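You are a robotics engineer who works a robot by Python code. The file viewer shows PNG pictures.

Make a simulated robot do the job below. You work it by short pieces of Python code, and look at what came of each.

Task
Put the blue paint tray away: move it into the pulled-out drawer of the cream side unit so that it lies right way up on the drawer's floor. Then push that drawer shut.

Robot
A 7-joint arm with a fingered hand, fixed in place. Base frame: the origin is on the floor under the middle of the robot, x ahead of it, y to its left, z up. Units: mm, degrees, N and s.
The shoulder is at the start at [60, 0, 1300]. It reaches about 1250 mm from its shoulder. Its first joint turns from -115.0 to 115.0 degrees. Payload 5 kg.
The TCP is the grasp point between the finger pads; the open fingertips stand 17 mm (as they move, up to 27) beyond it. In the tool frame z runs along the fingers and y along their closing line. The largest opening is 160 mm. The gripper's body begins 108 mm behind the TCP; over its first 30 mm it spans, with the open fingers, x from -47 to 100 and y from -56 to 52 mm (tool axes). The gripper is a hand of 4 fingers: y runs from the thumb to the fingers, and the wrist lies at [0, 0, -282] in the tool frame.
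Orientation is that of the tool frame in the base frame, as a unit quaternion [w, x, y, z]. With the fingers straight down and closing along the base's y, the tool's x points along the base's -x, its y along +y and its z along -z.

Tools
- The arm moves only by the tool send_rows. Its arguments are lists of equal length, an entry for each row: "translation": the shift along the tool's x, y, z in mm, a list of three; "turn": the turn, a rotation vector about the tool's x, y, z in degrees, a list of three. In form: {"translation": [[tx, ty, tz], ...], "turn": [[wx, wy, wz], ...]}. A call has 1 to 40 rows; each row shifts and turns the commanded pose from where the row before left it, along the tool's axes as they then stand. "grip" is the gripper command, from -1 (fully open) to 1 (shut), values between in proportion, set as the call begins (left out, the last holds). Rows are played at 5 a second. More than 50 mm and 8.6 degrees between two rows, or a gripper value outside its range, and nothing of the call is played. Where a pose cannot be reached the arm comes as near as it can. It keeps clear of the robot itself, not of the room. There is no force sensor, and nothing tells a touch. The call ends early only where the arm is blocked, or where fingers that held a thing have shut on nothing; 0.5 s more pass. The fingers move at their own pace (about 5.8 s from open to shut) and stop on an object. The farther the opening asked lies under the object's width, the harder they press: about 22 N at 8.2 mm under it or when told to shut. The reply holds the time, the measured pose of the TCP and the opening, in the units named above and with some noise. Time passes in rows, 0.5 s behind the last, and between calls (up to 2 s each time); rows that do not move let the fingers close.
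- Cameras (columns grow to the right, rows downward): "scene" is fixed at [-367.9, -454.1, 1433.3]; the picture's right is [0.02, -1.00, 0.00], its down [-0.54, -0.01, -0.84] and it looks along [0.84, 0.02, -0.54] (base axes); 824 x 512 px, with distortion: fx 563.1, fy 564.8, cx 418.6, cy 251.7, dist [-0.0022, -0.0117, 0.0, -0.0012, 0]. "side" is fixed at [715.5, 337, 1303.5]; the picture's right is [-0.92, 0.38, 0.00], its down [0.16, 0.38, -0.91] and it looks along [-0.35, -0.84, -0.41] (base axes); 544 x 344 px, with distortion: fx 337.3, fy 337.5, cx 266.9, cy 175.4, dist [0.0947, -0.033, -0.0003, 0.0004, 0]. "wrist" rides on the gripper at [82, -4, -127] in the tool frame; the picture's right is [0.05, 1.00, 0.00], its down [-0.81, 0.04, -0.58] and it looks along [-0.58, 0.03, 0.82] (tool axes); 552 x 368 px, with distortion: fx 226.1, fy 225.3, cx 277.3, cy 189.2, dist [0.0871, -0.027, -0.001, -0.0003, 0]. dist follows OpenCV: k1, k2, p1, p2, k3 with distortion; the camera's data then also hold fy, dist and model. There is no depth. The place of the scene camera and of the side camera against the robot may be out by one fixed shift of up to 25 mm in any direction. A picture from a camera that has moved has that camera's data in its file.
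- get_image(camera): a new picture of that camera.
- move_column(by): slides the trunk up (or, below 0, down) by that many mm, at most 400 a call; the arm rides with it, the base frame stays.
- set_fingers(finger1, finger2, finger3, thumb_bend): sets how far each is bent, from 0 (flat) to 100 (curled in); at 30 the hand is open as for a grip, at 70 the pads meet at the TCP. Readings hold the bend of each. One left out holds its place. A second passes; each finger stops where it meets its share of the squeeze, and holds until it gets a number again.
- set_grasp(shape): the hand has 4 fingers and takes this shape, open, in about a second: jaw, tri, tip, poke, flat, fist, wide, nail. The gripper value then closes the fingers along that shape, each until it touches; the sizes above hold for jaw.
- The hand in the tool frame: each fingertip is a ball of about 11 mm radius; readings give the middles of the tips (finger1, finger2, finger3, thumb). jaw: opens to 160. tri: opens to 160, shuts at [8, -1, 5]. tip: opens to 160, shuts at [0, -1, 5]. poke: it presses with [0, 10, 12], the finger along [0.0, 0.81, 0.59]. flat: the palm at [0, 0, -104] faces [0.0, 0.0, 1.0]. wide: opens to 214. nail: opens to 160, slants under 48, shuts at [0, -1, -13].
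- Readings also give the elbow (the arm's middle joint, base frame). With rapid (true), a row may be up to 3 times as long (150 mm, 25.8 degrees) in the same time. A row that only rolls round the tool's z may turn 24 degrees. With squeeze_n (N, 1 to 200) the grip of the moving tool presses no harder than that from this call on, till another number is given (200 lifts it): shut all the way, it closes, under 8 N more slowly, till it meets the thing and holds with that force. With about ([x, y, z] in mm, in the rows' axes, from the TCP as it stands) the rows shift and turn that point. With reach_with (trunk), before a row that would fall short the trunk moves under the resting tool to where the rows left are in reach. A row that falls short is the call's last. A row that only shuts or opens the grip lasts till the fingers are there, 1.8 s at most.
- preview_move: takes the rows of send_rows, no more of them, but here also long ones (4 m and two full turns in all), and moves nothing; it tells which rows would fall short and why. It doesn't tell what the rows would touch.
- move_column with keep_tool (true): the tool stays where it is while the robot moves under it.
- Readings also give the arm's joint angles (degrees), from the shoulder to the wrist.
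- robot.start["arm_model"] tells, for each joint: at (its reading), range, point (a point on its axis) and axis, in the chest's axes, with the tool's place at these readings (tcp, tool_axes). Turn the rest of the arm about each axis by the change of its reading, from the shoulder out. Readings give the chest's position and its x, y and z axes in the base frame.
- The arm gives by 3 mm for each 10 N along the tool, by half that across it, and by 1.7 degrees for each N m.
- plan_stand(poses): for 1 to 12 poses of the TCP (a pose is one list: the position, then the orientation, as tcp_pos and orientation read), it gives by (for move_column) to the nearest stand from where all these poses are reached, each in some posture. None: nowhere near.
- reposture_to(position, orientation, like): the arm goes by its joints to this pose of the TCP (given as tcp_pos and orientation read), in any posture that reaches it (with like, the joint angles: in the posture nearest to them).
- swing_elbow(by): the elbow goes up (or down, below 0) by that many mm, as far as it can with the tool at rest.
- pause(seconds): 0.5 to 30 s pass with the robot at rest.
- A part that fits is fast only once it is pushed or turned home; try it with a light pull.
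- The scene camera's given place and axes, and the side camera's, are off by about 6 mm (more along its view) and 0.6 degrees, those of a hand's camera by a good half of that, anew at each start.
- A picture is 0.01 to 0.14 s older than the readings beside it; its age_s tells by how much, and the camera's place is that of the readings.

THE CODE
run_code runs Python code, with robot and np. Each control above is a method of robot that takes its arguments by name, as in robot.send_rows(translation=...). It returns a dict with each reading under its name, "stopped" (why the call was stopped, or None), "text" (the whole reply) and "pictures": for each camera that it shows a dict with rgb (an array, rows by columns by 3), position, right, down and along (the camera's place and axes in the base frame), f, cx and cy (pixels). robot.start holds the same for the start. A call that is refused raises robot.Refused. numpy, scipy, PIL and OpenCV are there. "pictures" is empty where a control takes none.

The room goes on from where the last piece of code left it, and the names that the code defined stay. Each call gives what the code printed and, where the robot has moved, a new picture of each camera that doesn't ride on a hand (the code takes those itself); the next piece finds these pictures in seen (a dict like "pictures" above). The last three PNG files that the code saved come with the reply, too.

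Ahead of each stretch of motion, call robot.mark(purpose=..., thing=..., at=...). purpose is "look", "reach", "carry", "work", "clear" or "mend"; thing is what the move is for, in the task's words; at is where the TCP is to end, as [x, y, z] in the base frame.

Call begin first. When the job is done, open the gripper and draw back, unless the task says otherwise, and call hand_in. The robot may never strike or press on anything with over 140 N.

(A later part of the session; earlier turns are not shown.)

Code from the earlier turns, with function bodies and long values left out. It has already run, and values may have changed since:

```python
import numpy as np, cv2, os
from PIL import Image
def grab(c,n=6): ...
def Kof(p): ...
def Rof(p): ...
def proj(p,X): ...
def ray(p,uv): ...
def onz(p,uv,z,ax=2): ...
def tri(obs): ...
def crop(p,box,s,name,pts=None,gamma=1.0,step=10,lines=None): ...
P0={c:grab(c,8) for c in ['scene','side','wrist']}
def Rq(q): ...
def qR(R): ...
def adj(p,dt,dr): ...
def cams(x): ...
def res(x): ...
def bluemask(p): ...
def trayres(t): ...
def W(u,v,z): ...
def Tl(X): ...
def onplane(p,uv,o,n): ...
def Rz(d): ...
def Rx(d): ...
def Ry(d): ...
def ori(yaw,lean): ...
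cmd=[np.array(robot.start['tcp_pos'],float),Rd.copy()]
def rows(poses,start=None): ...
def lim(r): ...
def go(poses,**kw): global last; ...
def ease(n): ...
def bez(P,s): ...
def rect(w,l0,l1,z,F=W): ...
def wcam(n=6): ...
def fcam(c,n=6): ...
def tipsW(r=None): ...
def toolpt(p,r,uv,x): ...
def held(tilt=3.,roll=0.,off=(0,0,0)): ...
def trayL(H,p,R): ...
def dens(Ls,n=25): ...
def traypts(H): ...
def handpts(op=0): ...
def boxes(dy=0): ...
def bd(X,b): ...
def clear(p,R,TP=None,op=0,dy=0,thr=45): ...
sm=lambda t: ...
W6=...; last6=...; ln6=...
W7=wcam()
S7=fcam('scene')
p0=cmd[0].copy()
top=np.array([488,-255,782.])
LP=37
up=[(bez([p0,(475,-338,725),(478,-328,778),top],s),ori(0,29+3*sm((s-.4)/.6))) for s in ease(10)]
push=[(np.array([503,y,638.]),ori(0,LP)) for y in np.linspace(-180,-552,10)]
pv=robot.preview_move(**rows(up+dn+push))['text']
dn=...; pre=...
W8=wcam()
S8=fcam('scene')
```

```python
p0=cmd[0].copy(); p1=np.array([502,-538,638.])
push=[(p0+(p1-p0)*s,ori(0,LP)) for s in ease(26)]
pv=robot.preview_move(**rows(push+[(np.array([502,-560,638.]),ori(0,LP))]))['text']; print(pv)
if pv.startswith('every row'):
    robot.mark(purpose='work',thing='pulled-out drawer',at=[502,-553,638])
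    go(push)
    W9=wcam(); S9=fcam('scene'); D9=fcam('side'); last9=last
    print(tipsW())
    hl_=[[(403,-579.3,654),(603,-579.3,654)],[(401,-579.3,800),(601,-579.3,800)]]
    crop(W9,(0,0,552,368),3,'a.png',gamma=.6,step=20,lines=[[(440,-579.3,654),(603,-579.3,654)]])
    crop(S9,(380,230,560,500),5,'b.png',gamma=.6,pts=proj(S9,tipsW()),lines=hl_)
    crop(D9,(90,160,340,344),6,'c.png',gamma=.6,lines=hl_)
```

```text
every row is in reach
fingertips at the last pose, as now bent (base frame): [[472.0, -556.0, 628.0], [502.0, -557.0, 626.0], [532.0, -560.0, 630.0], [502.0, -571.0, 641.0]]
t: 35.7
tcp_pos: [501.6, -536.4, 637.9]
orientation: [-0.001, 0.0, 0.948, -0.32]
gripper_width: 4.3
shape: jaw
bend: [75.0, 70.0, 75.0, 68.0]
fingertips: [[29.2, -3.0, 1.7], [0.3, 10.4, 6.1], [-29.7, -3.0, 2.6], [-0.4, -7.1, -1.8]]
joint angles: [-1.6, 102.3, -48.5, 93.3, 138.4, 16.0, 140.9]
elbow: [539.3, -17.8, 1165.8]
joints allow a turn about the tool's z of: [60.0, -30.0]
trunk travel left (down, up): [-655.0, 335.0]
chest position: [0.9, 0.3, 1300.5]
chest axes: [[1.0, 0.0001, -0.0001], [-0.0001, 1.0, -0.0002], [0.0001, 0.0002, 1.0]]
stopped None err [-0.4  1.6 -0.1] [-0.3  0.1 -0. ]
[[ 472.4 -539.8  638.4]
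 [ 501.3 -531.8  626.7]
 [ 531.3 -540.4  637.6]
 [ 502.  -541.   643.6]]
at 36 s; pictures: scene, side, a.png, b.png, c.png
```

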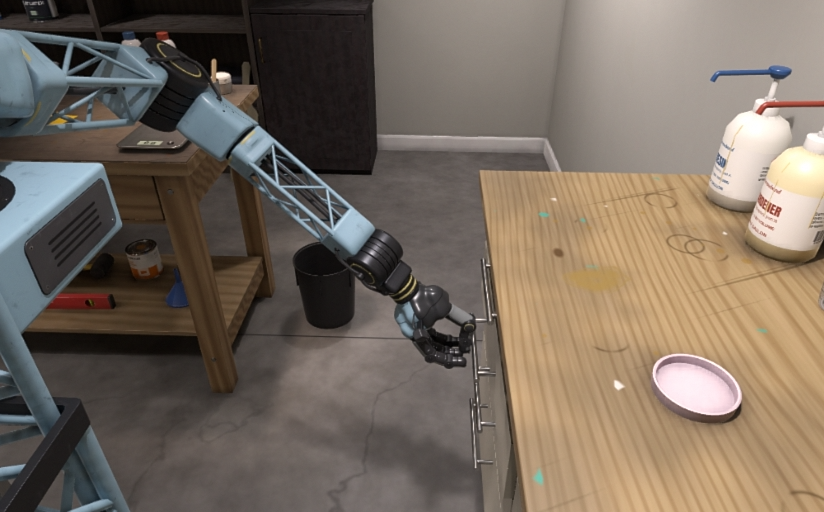

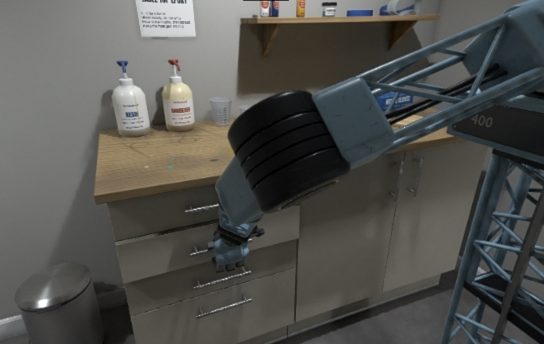

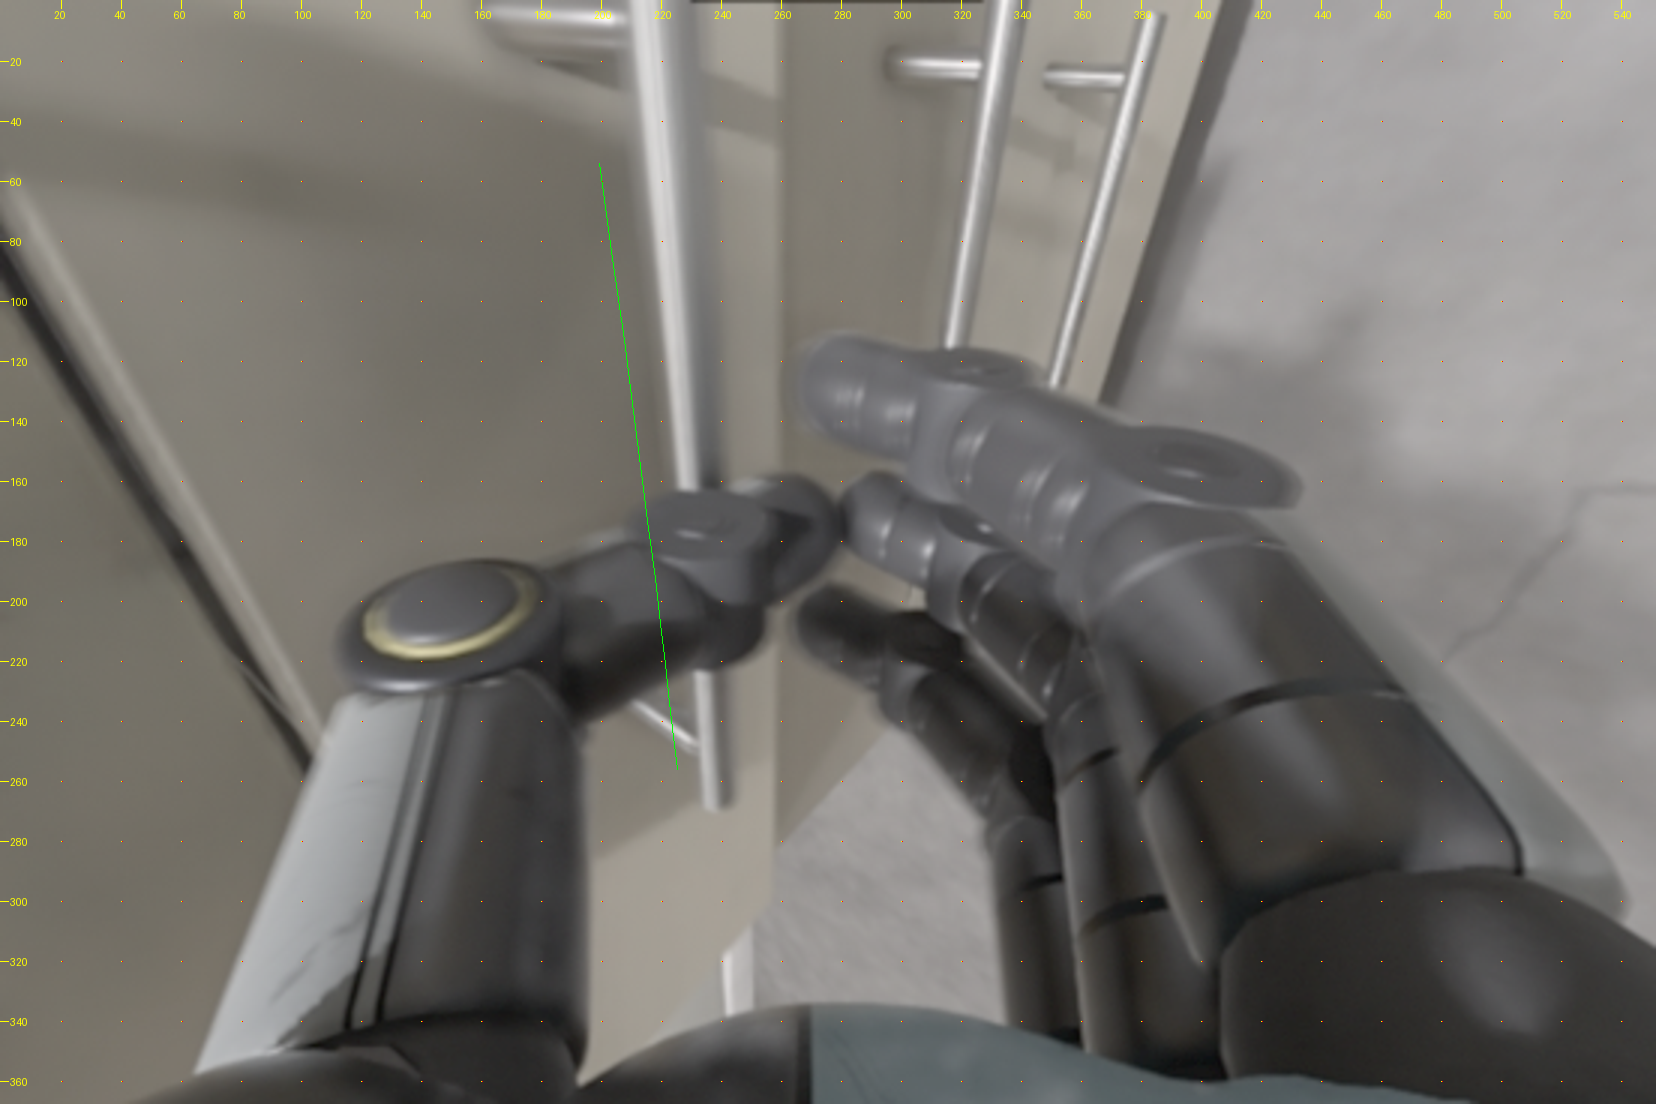

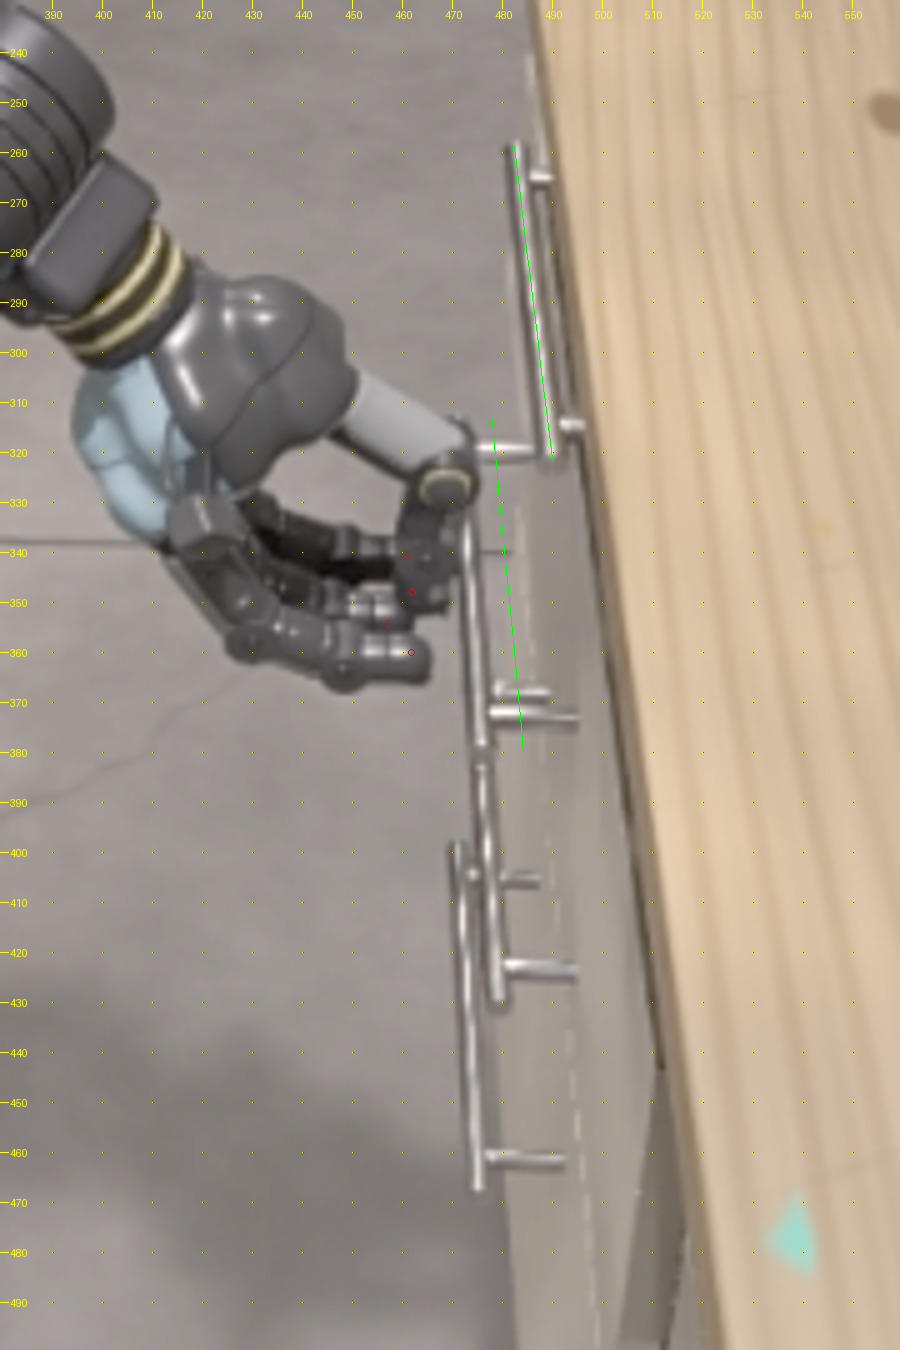

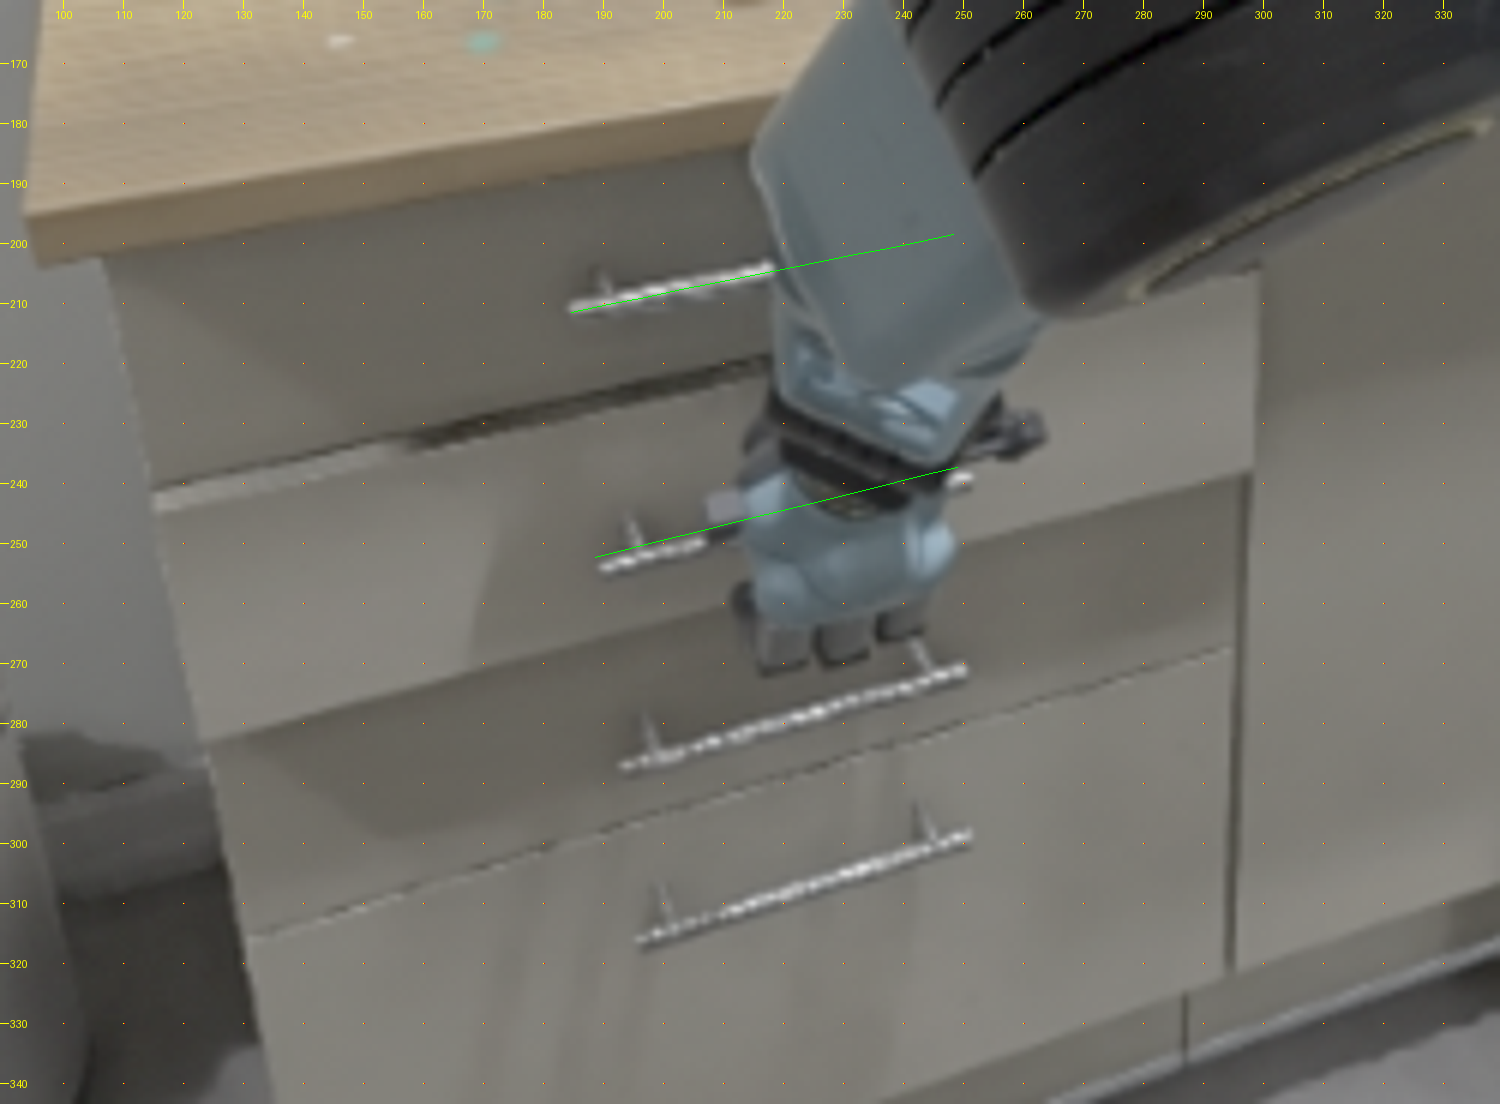

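```python
r=robot.get_image(camera='wrist'); print(r['text'])
W9=wcam(); S9=fcam('scene')
print('this handle',onz(S9,(476,379),654),onz(W9,(238.5,269),654),onz(W9,(227,80),654))
print('lower handles',onz(S9,(479.5,430),402,0),onz(S9,(475.5,467),402,0),'top',onz(S9,(490,322),402,0))
crop(W9,(0,0,552,368),3,'a.png',gamma=.6,step=20,lines=[[(440,-563,654),(603,-563,654)],[(440,-579.3,509),(603,-579.3,509)]])
crop(S9,(440,300,520,440),9,'b.png',gamma=.6)
```

```text
taken
this handle [ 405.1 -563.7  654. ] [ 609.2 -563.7  654. ] [ 449.8 -561.5  654. ]
lower handles [ 402.  -579.4  512.6] [ 402.  -578.5  393.2] top [ 402.  -579.5  797.9]
at 36 s; pictures: a.png, b.png
```

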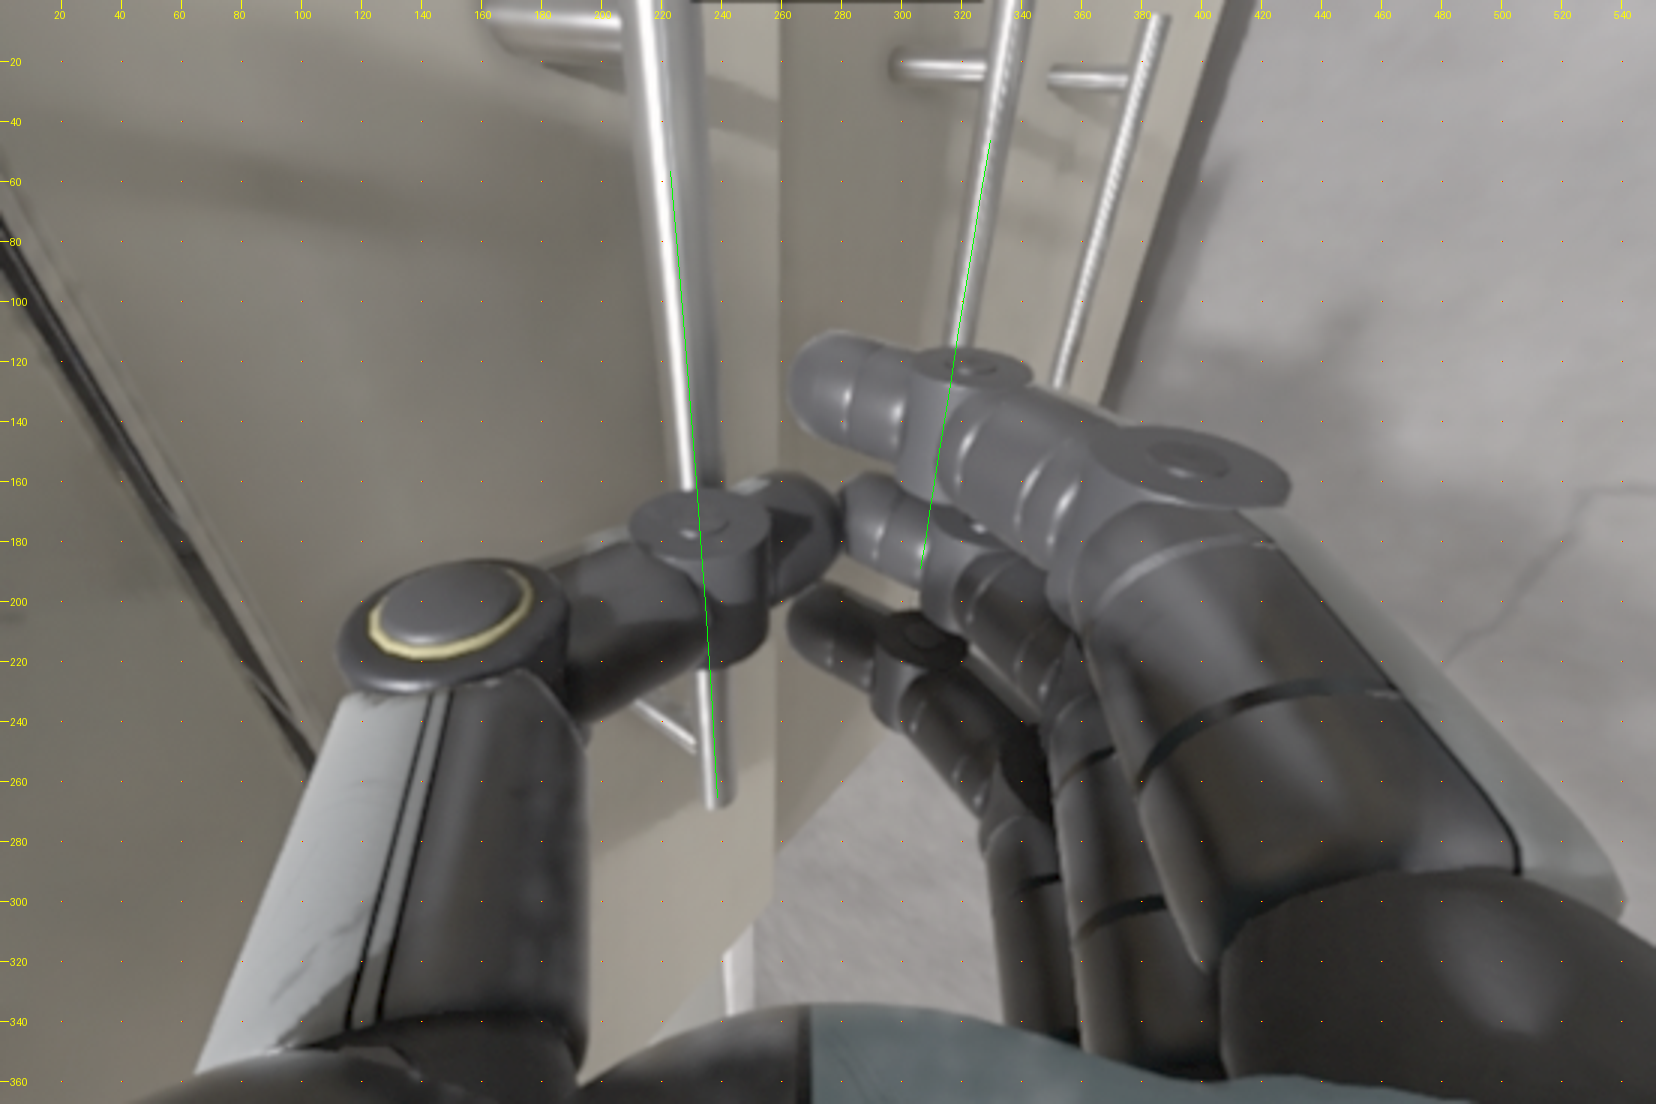

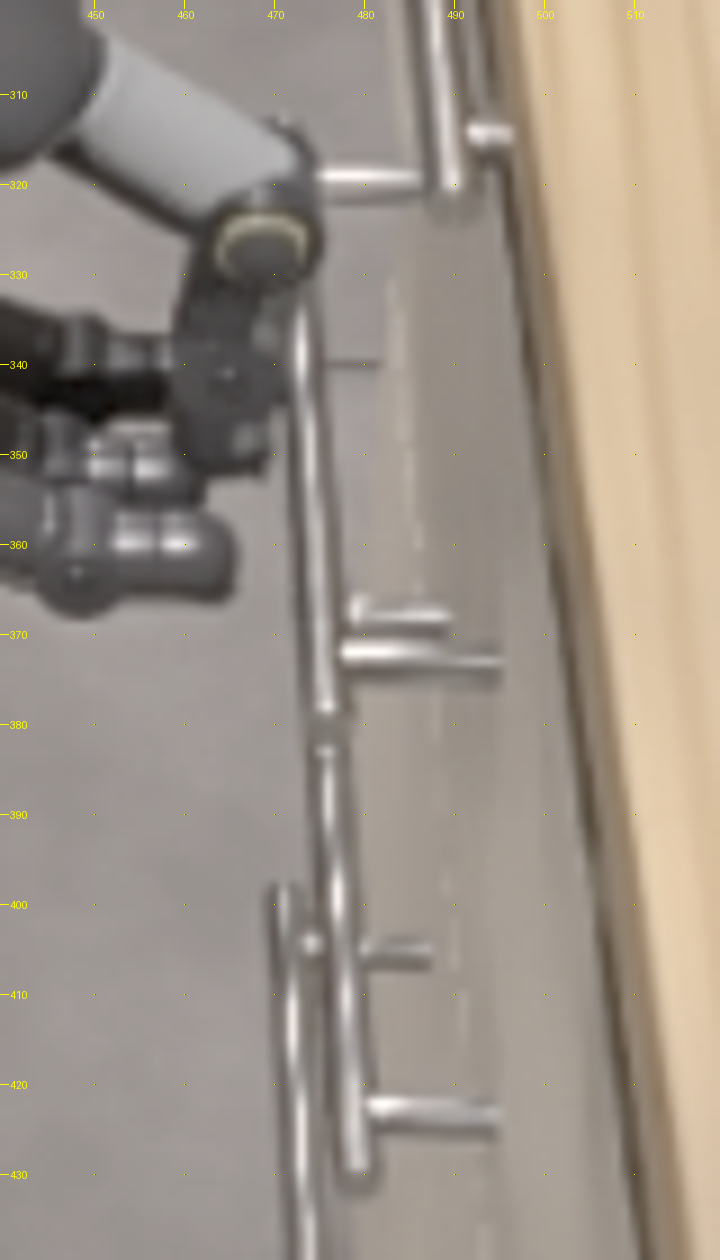

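```python
p0=cmd[0].copy(); p1=np.array([502,-556.5,638.])
robot.mark(purpose='work',thing='pulled-out drawer',at=p1.tolist())
go([(p0+(p1-p0)*s,ori(0,LP)) for s in ease(5)])
S10=fcam('scene'); D10=fcam('side'); W10=wcam()
print(tipsW())
crop(W10,(0,0,552,368),3,'a.png',gamma=.6,step=20,lines=[[(440,-579.4,654),(603,-579.4,654)],[(440,-579.3,509),(603,-579.3,509)]])
crop(S10,(440,300,520,440),9,'b.png',gamma=.6,pts=proj(S10,[(405.1,-579.4,654),(402,-579.4,512.6),(402,-579.5,798)]))
crop(D10,(90,160,340,344),6,'c.png',gamma=.6)
```

```text
t: 37.6
tcp_pos: [500.8, -554.9, 637.4]
orientation: [-0.001, 0.0, 0.948, -0.32]
gripper_width: 5.4
shape: jaw
bend: [73.0, 71.0, 73.0, 68.0]
fingertips: [[30.3, 1.0, 4.0], [0.3, 8.4, 5.5], [-29.9, 1.0, 4.6], [-0.2, -10.2, -2.8]]
joint angles: [0.6, 102.2, -48.7, 91.6, 137.4, 15.7, 140.4]
elbow: [541.5, -38.7, 1166.0]
joints allow a turn about the tool's z of: [70.0, -30.0]
trunk travel left (down, up): [-655.0, 335.0]
chest position: [0.9, 0.2, 1300.5]
chest axes: [[1.0, 0.0004, -0.0001], [-0.0004, 1.0, -0.0002], [0.0001, 0.0002, 1.0]]
stopped None err [-1.2  1.6 -0.6] [-0.3  0.1 -0. ]
[[ 470.5 -556.5  633.7]
 [ 500.5 -551.6  627.9]
 [ 530.7 -556.9  633.1]
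 [ 501.  -561.3  645.8]]
at 38 s; pictures: scene, side, a.png, b.png, c.png
```

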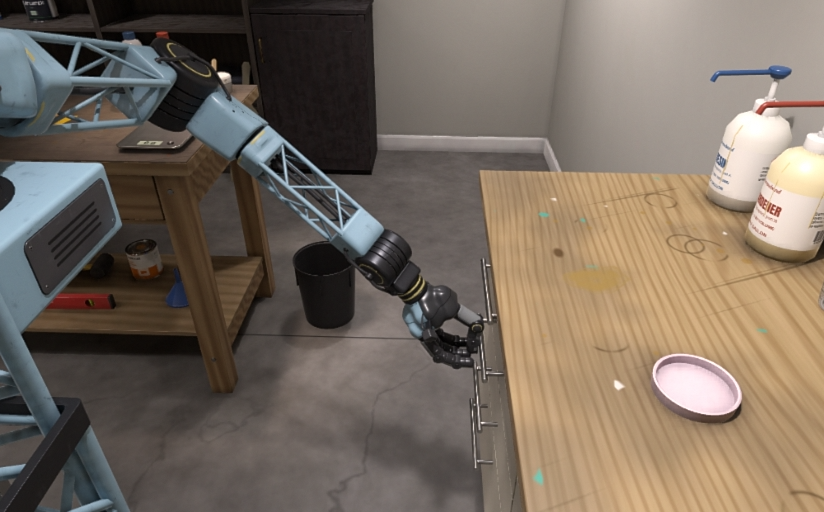

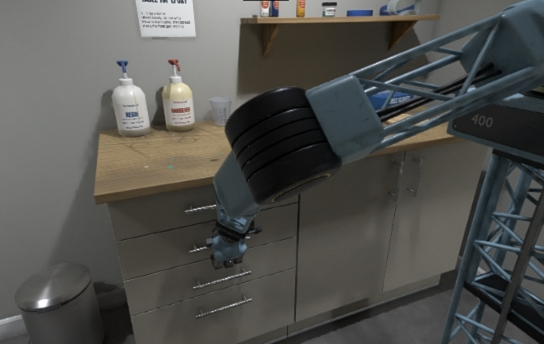

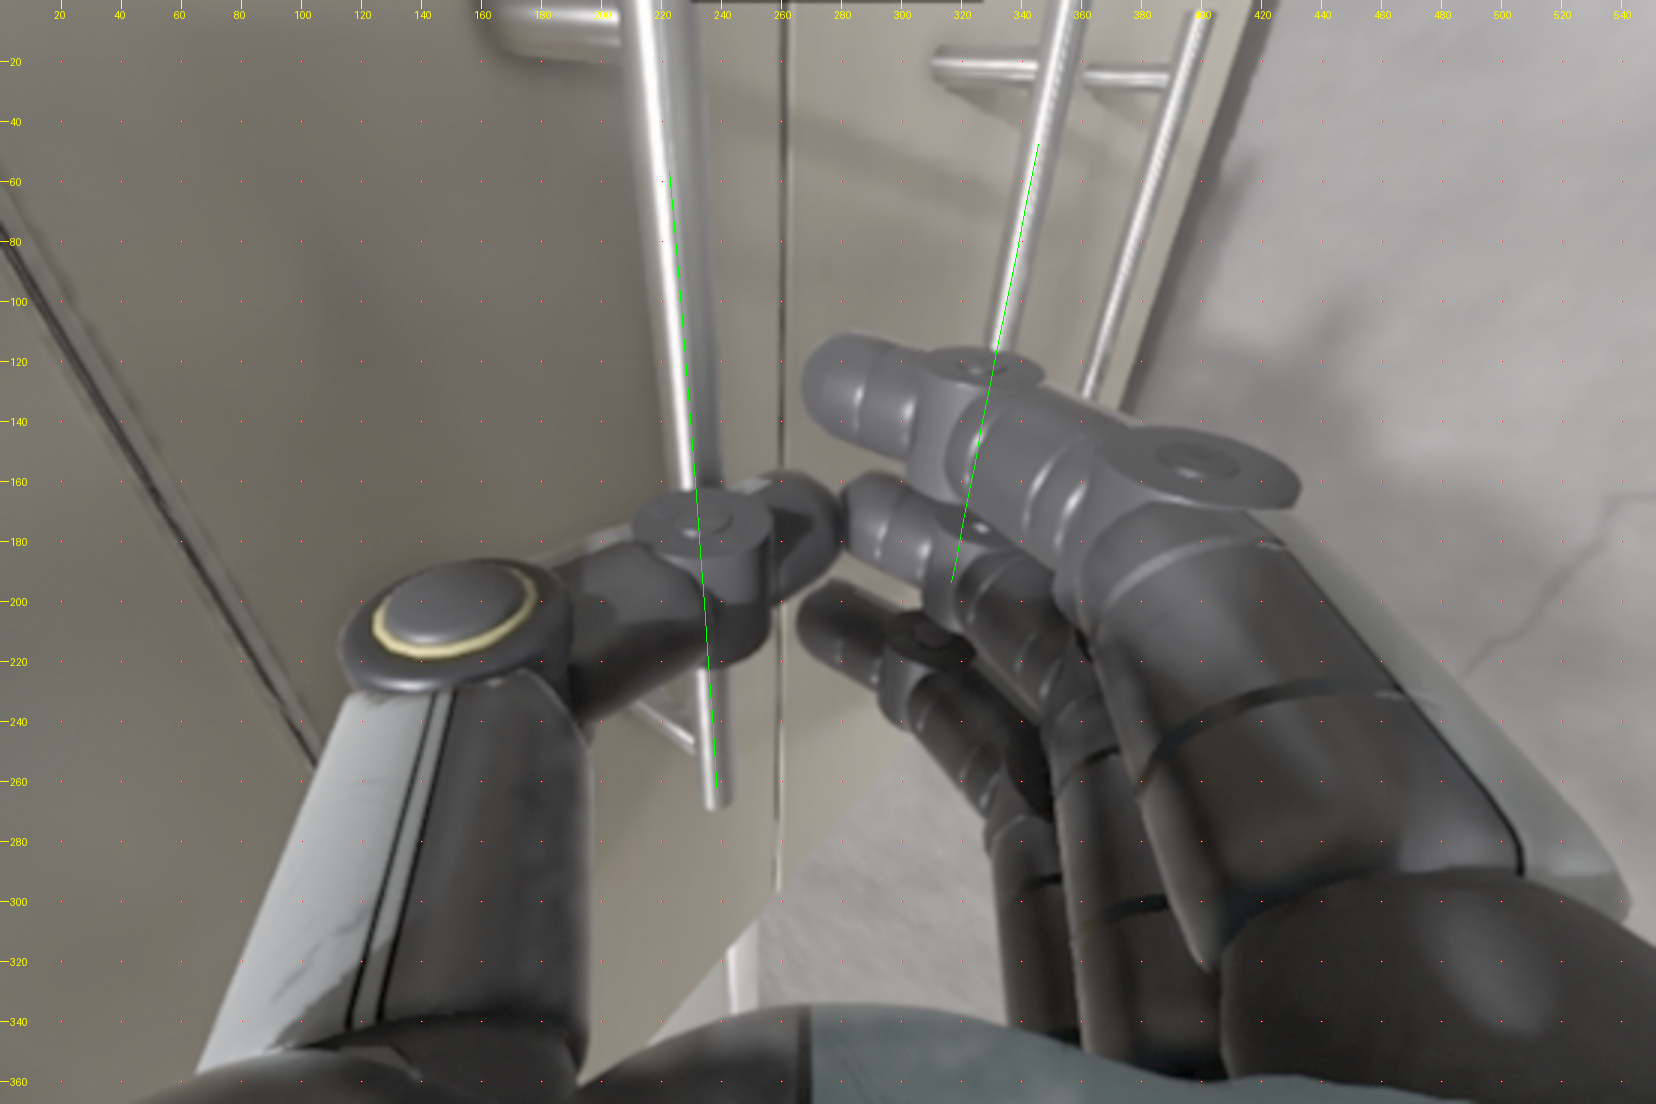

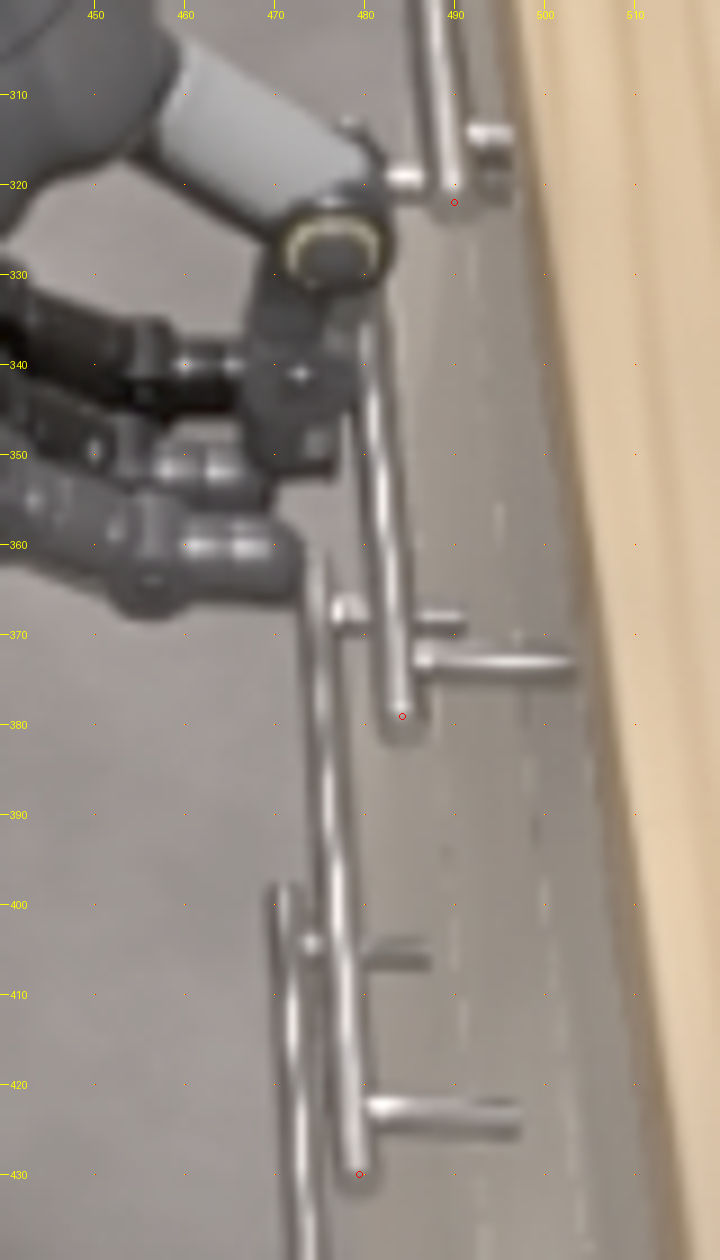

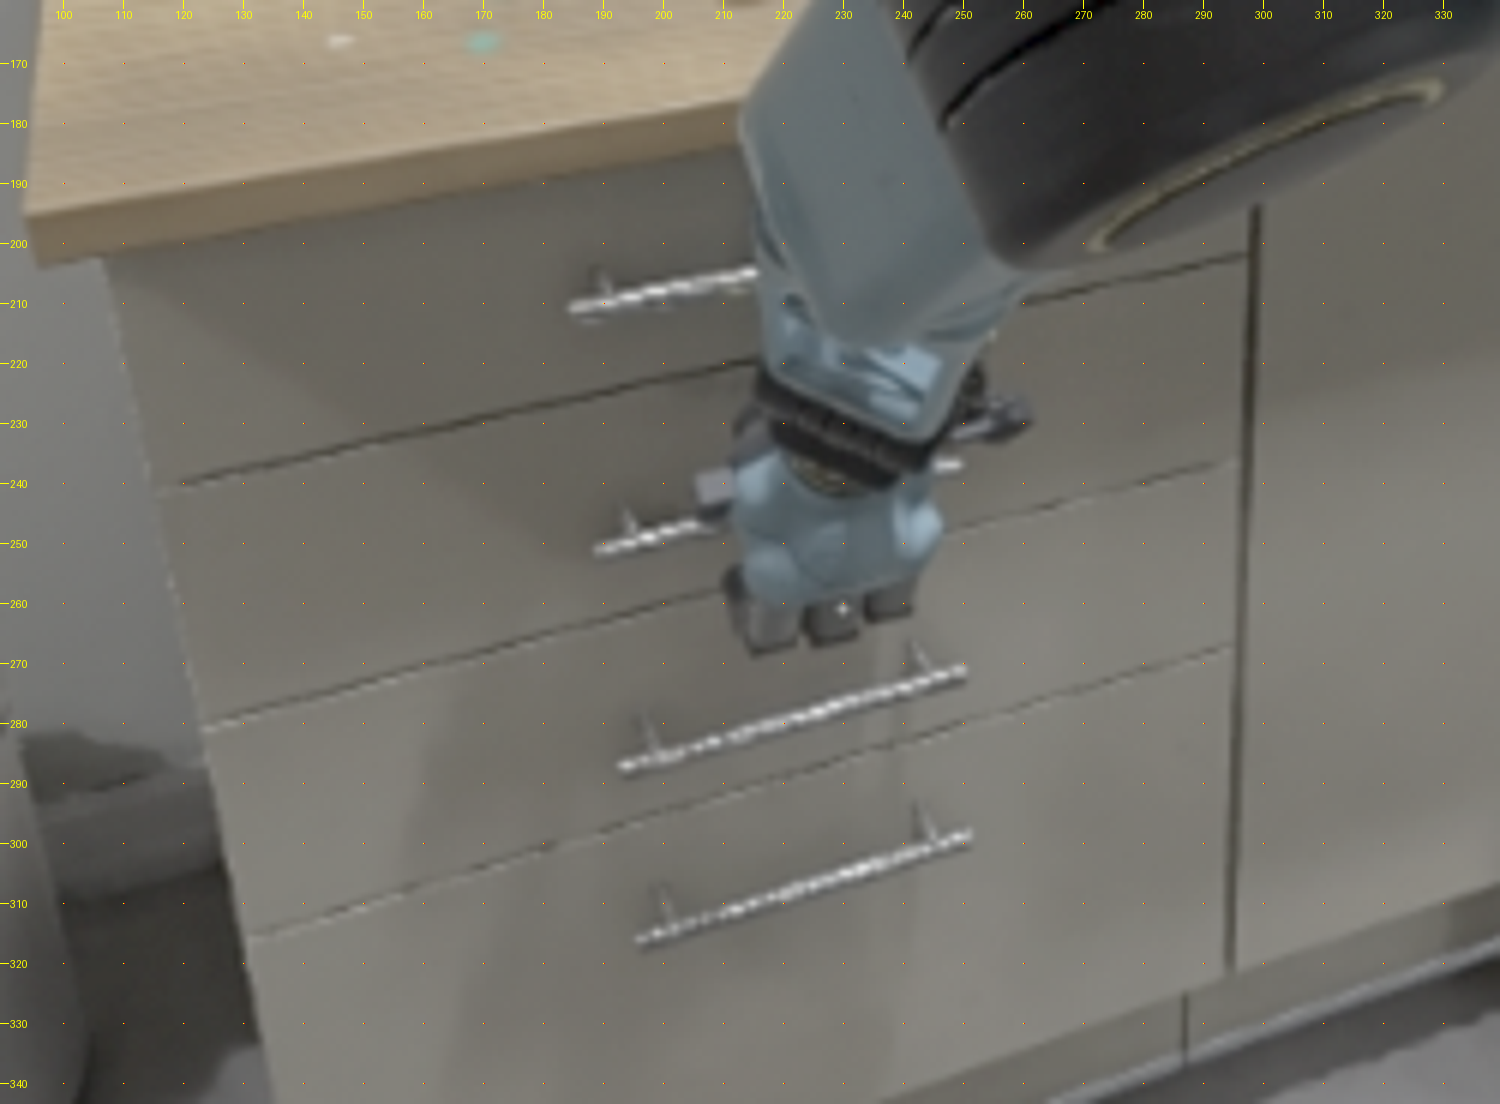

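```python
p0=cmd[0].copy(); p1=np.array([502,-320,760.])
n=22; t=np.arange(1,n+1)/n; ss=np.sin(t*np.pi/2)
back=[(bez([p0,p0+np.array([0,110,0]),p1],s),ori(0,LP)) for s in ss]
pv=robot.preview_move(**rows(back))['text']; print(pv,lim(rows(back)))
if pv.startswith('every row'):
    robot.mark(purpose='clear',thing='pulled-out drawer',at=p1.tolist())
    go(back,grip=-1.0)
S11=fcam('scene'); D11=fcam('side')
crop(S11,(440,240,520,480),5,'b.png',gamma=.6,pts=proj(S11,[(405.1,-579.4,654),(402,-579.4,512.6),(402,-579.5,798)]))
crop(D11,(0,0,544,344),3,'c.png',gamma=.7,step=50)
Image.fromarray(np.clip(np.abs(S11['rgb'].astype(int)-P0['scene']['rgb'].astype(int))*3,0,255).astype(np.uint8)).save('a.png')
```

```text
every row is in reach
fingertips at the last pose, as now bent (base frame): [[472.0, -322.0, 756.0], [502.0, -316.0, 750.0], [532.0, -322.0, 756.0], [502.0, -327.0, 767.0]] (np.float64(16.529868014946018), np.float64(0.0))
t: 42.3
tcp_pos: [501.4, -320.6, 760.0]
orientation: [-0.001, -0.001, 0.948, -0.318]
gripper_width: 159.9
shape: jaw
bend: [30.0, 30.0, 30.0, 29.0]
fingertips: [[29.8, 89.7, 7.4], [-0.1, 90.9, 6.4], [-29.9, 91.2, 7.0], [0.3, -93.3, 4.4]]
joint angles: [-25.3, 86.3, -43.9, 118.9, 141.7, 13.7, 143.0]
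elbow: [525.9, 185.8, 1301.6]
joints allow a turn about the tool's z of: [50.0, -90.0]
trunk travel left (down, up): [-655.0, 335.0]
chest position: [0.9, 0.2, 1300.8]
chest axes: [[1.0, 0.0, -0.0001], [0.0, 1.0, -0.0002], [0.0001, 0.0002, 1.0]]
stopped None err [-0.6 -0.6  0. ] [-0.1  0.1  0.1]
at 42 s; pictures: scene, side, b.png, c.png, a.png
```

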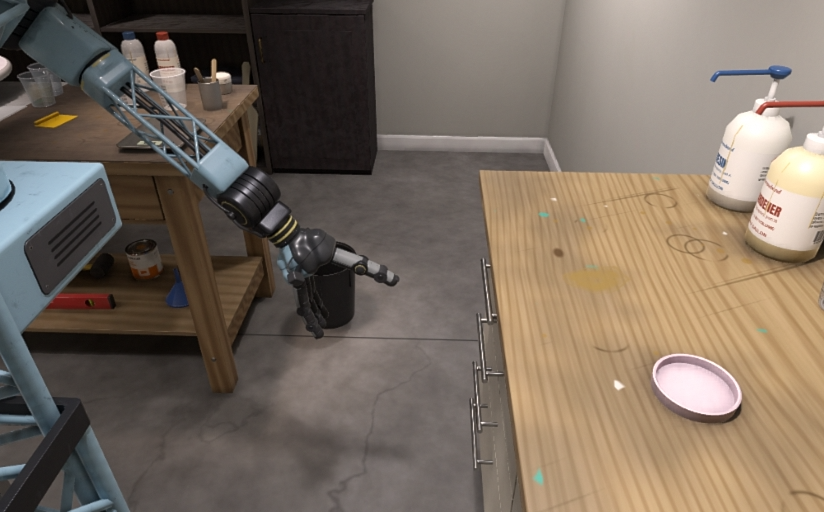

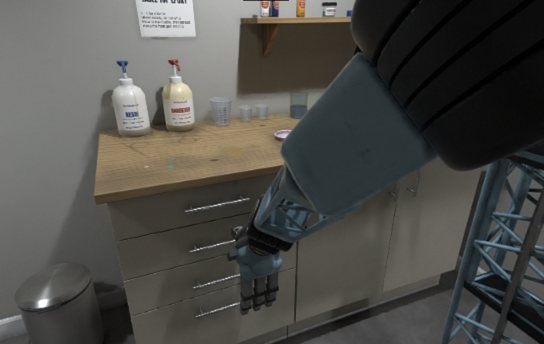

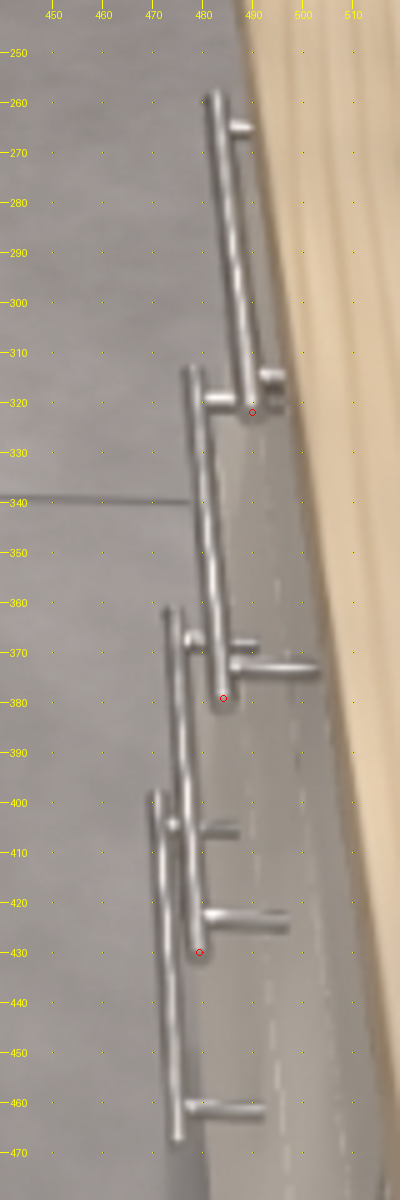

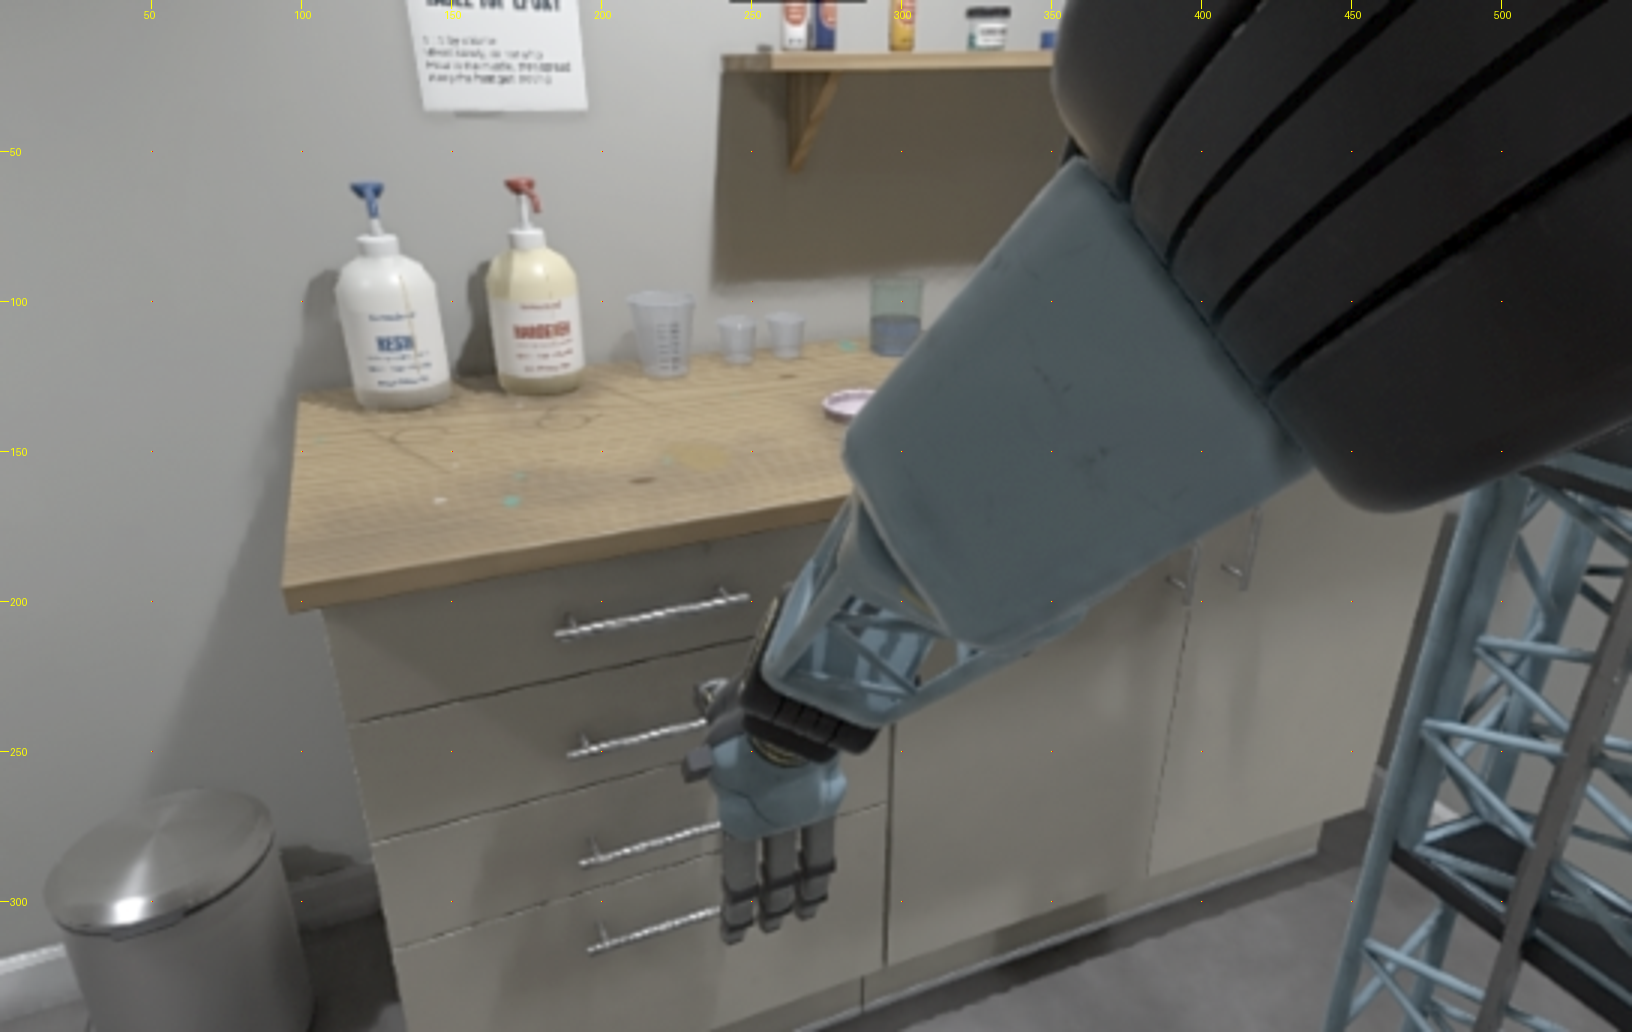

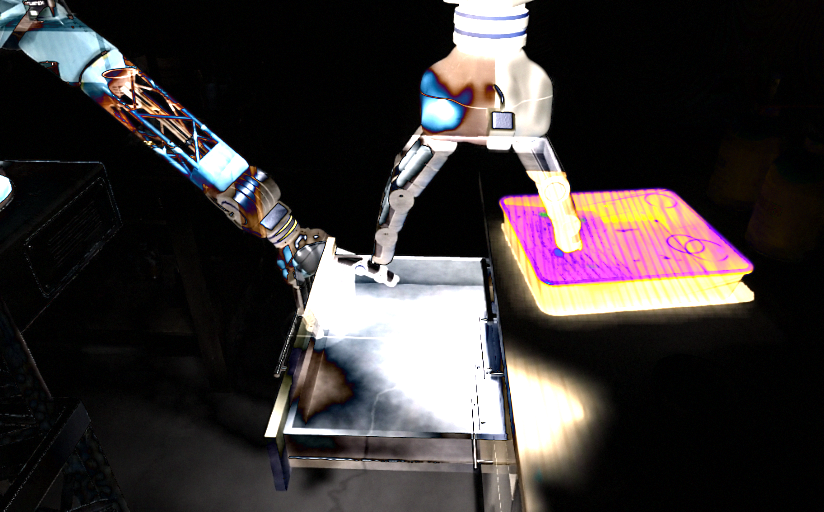

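Request:
hand_in()

```text
Handed in.
```

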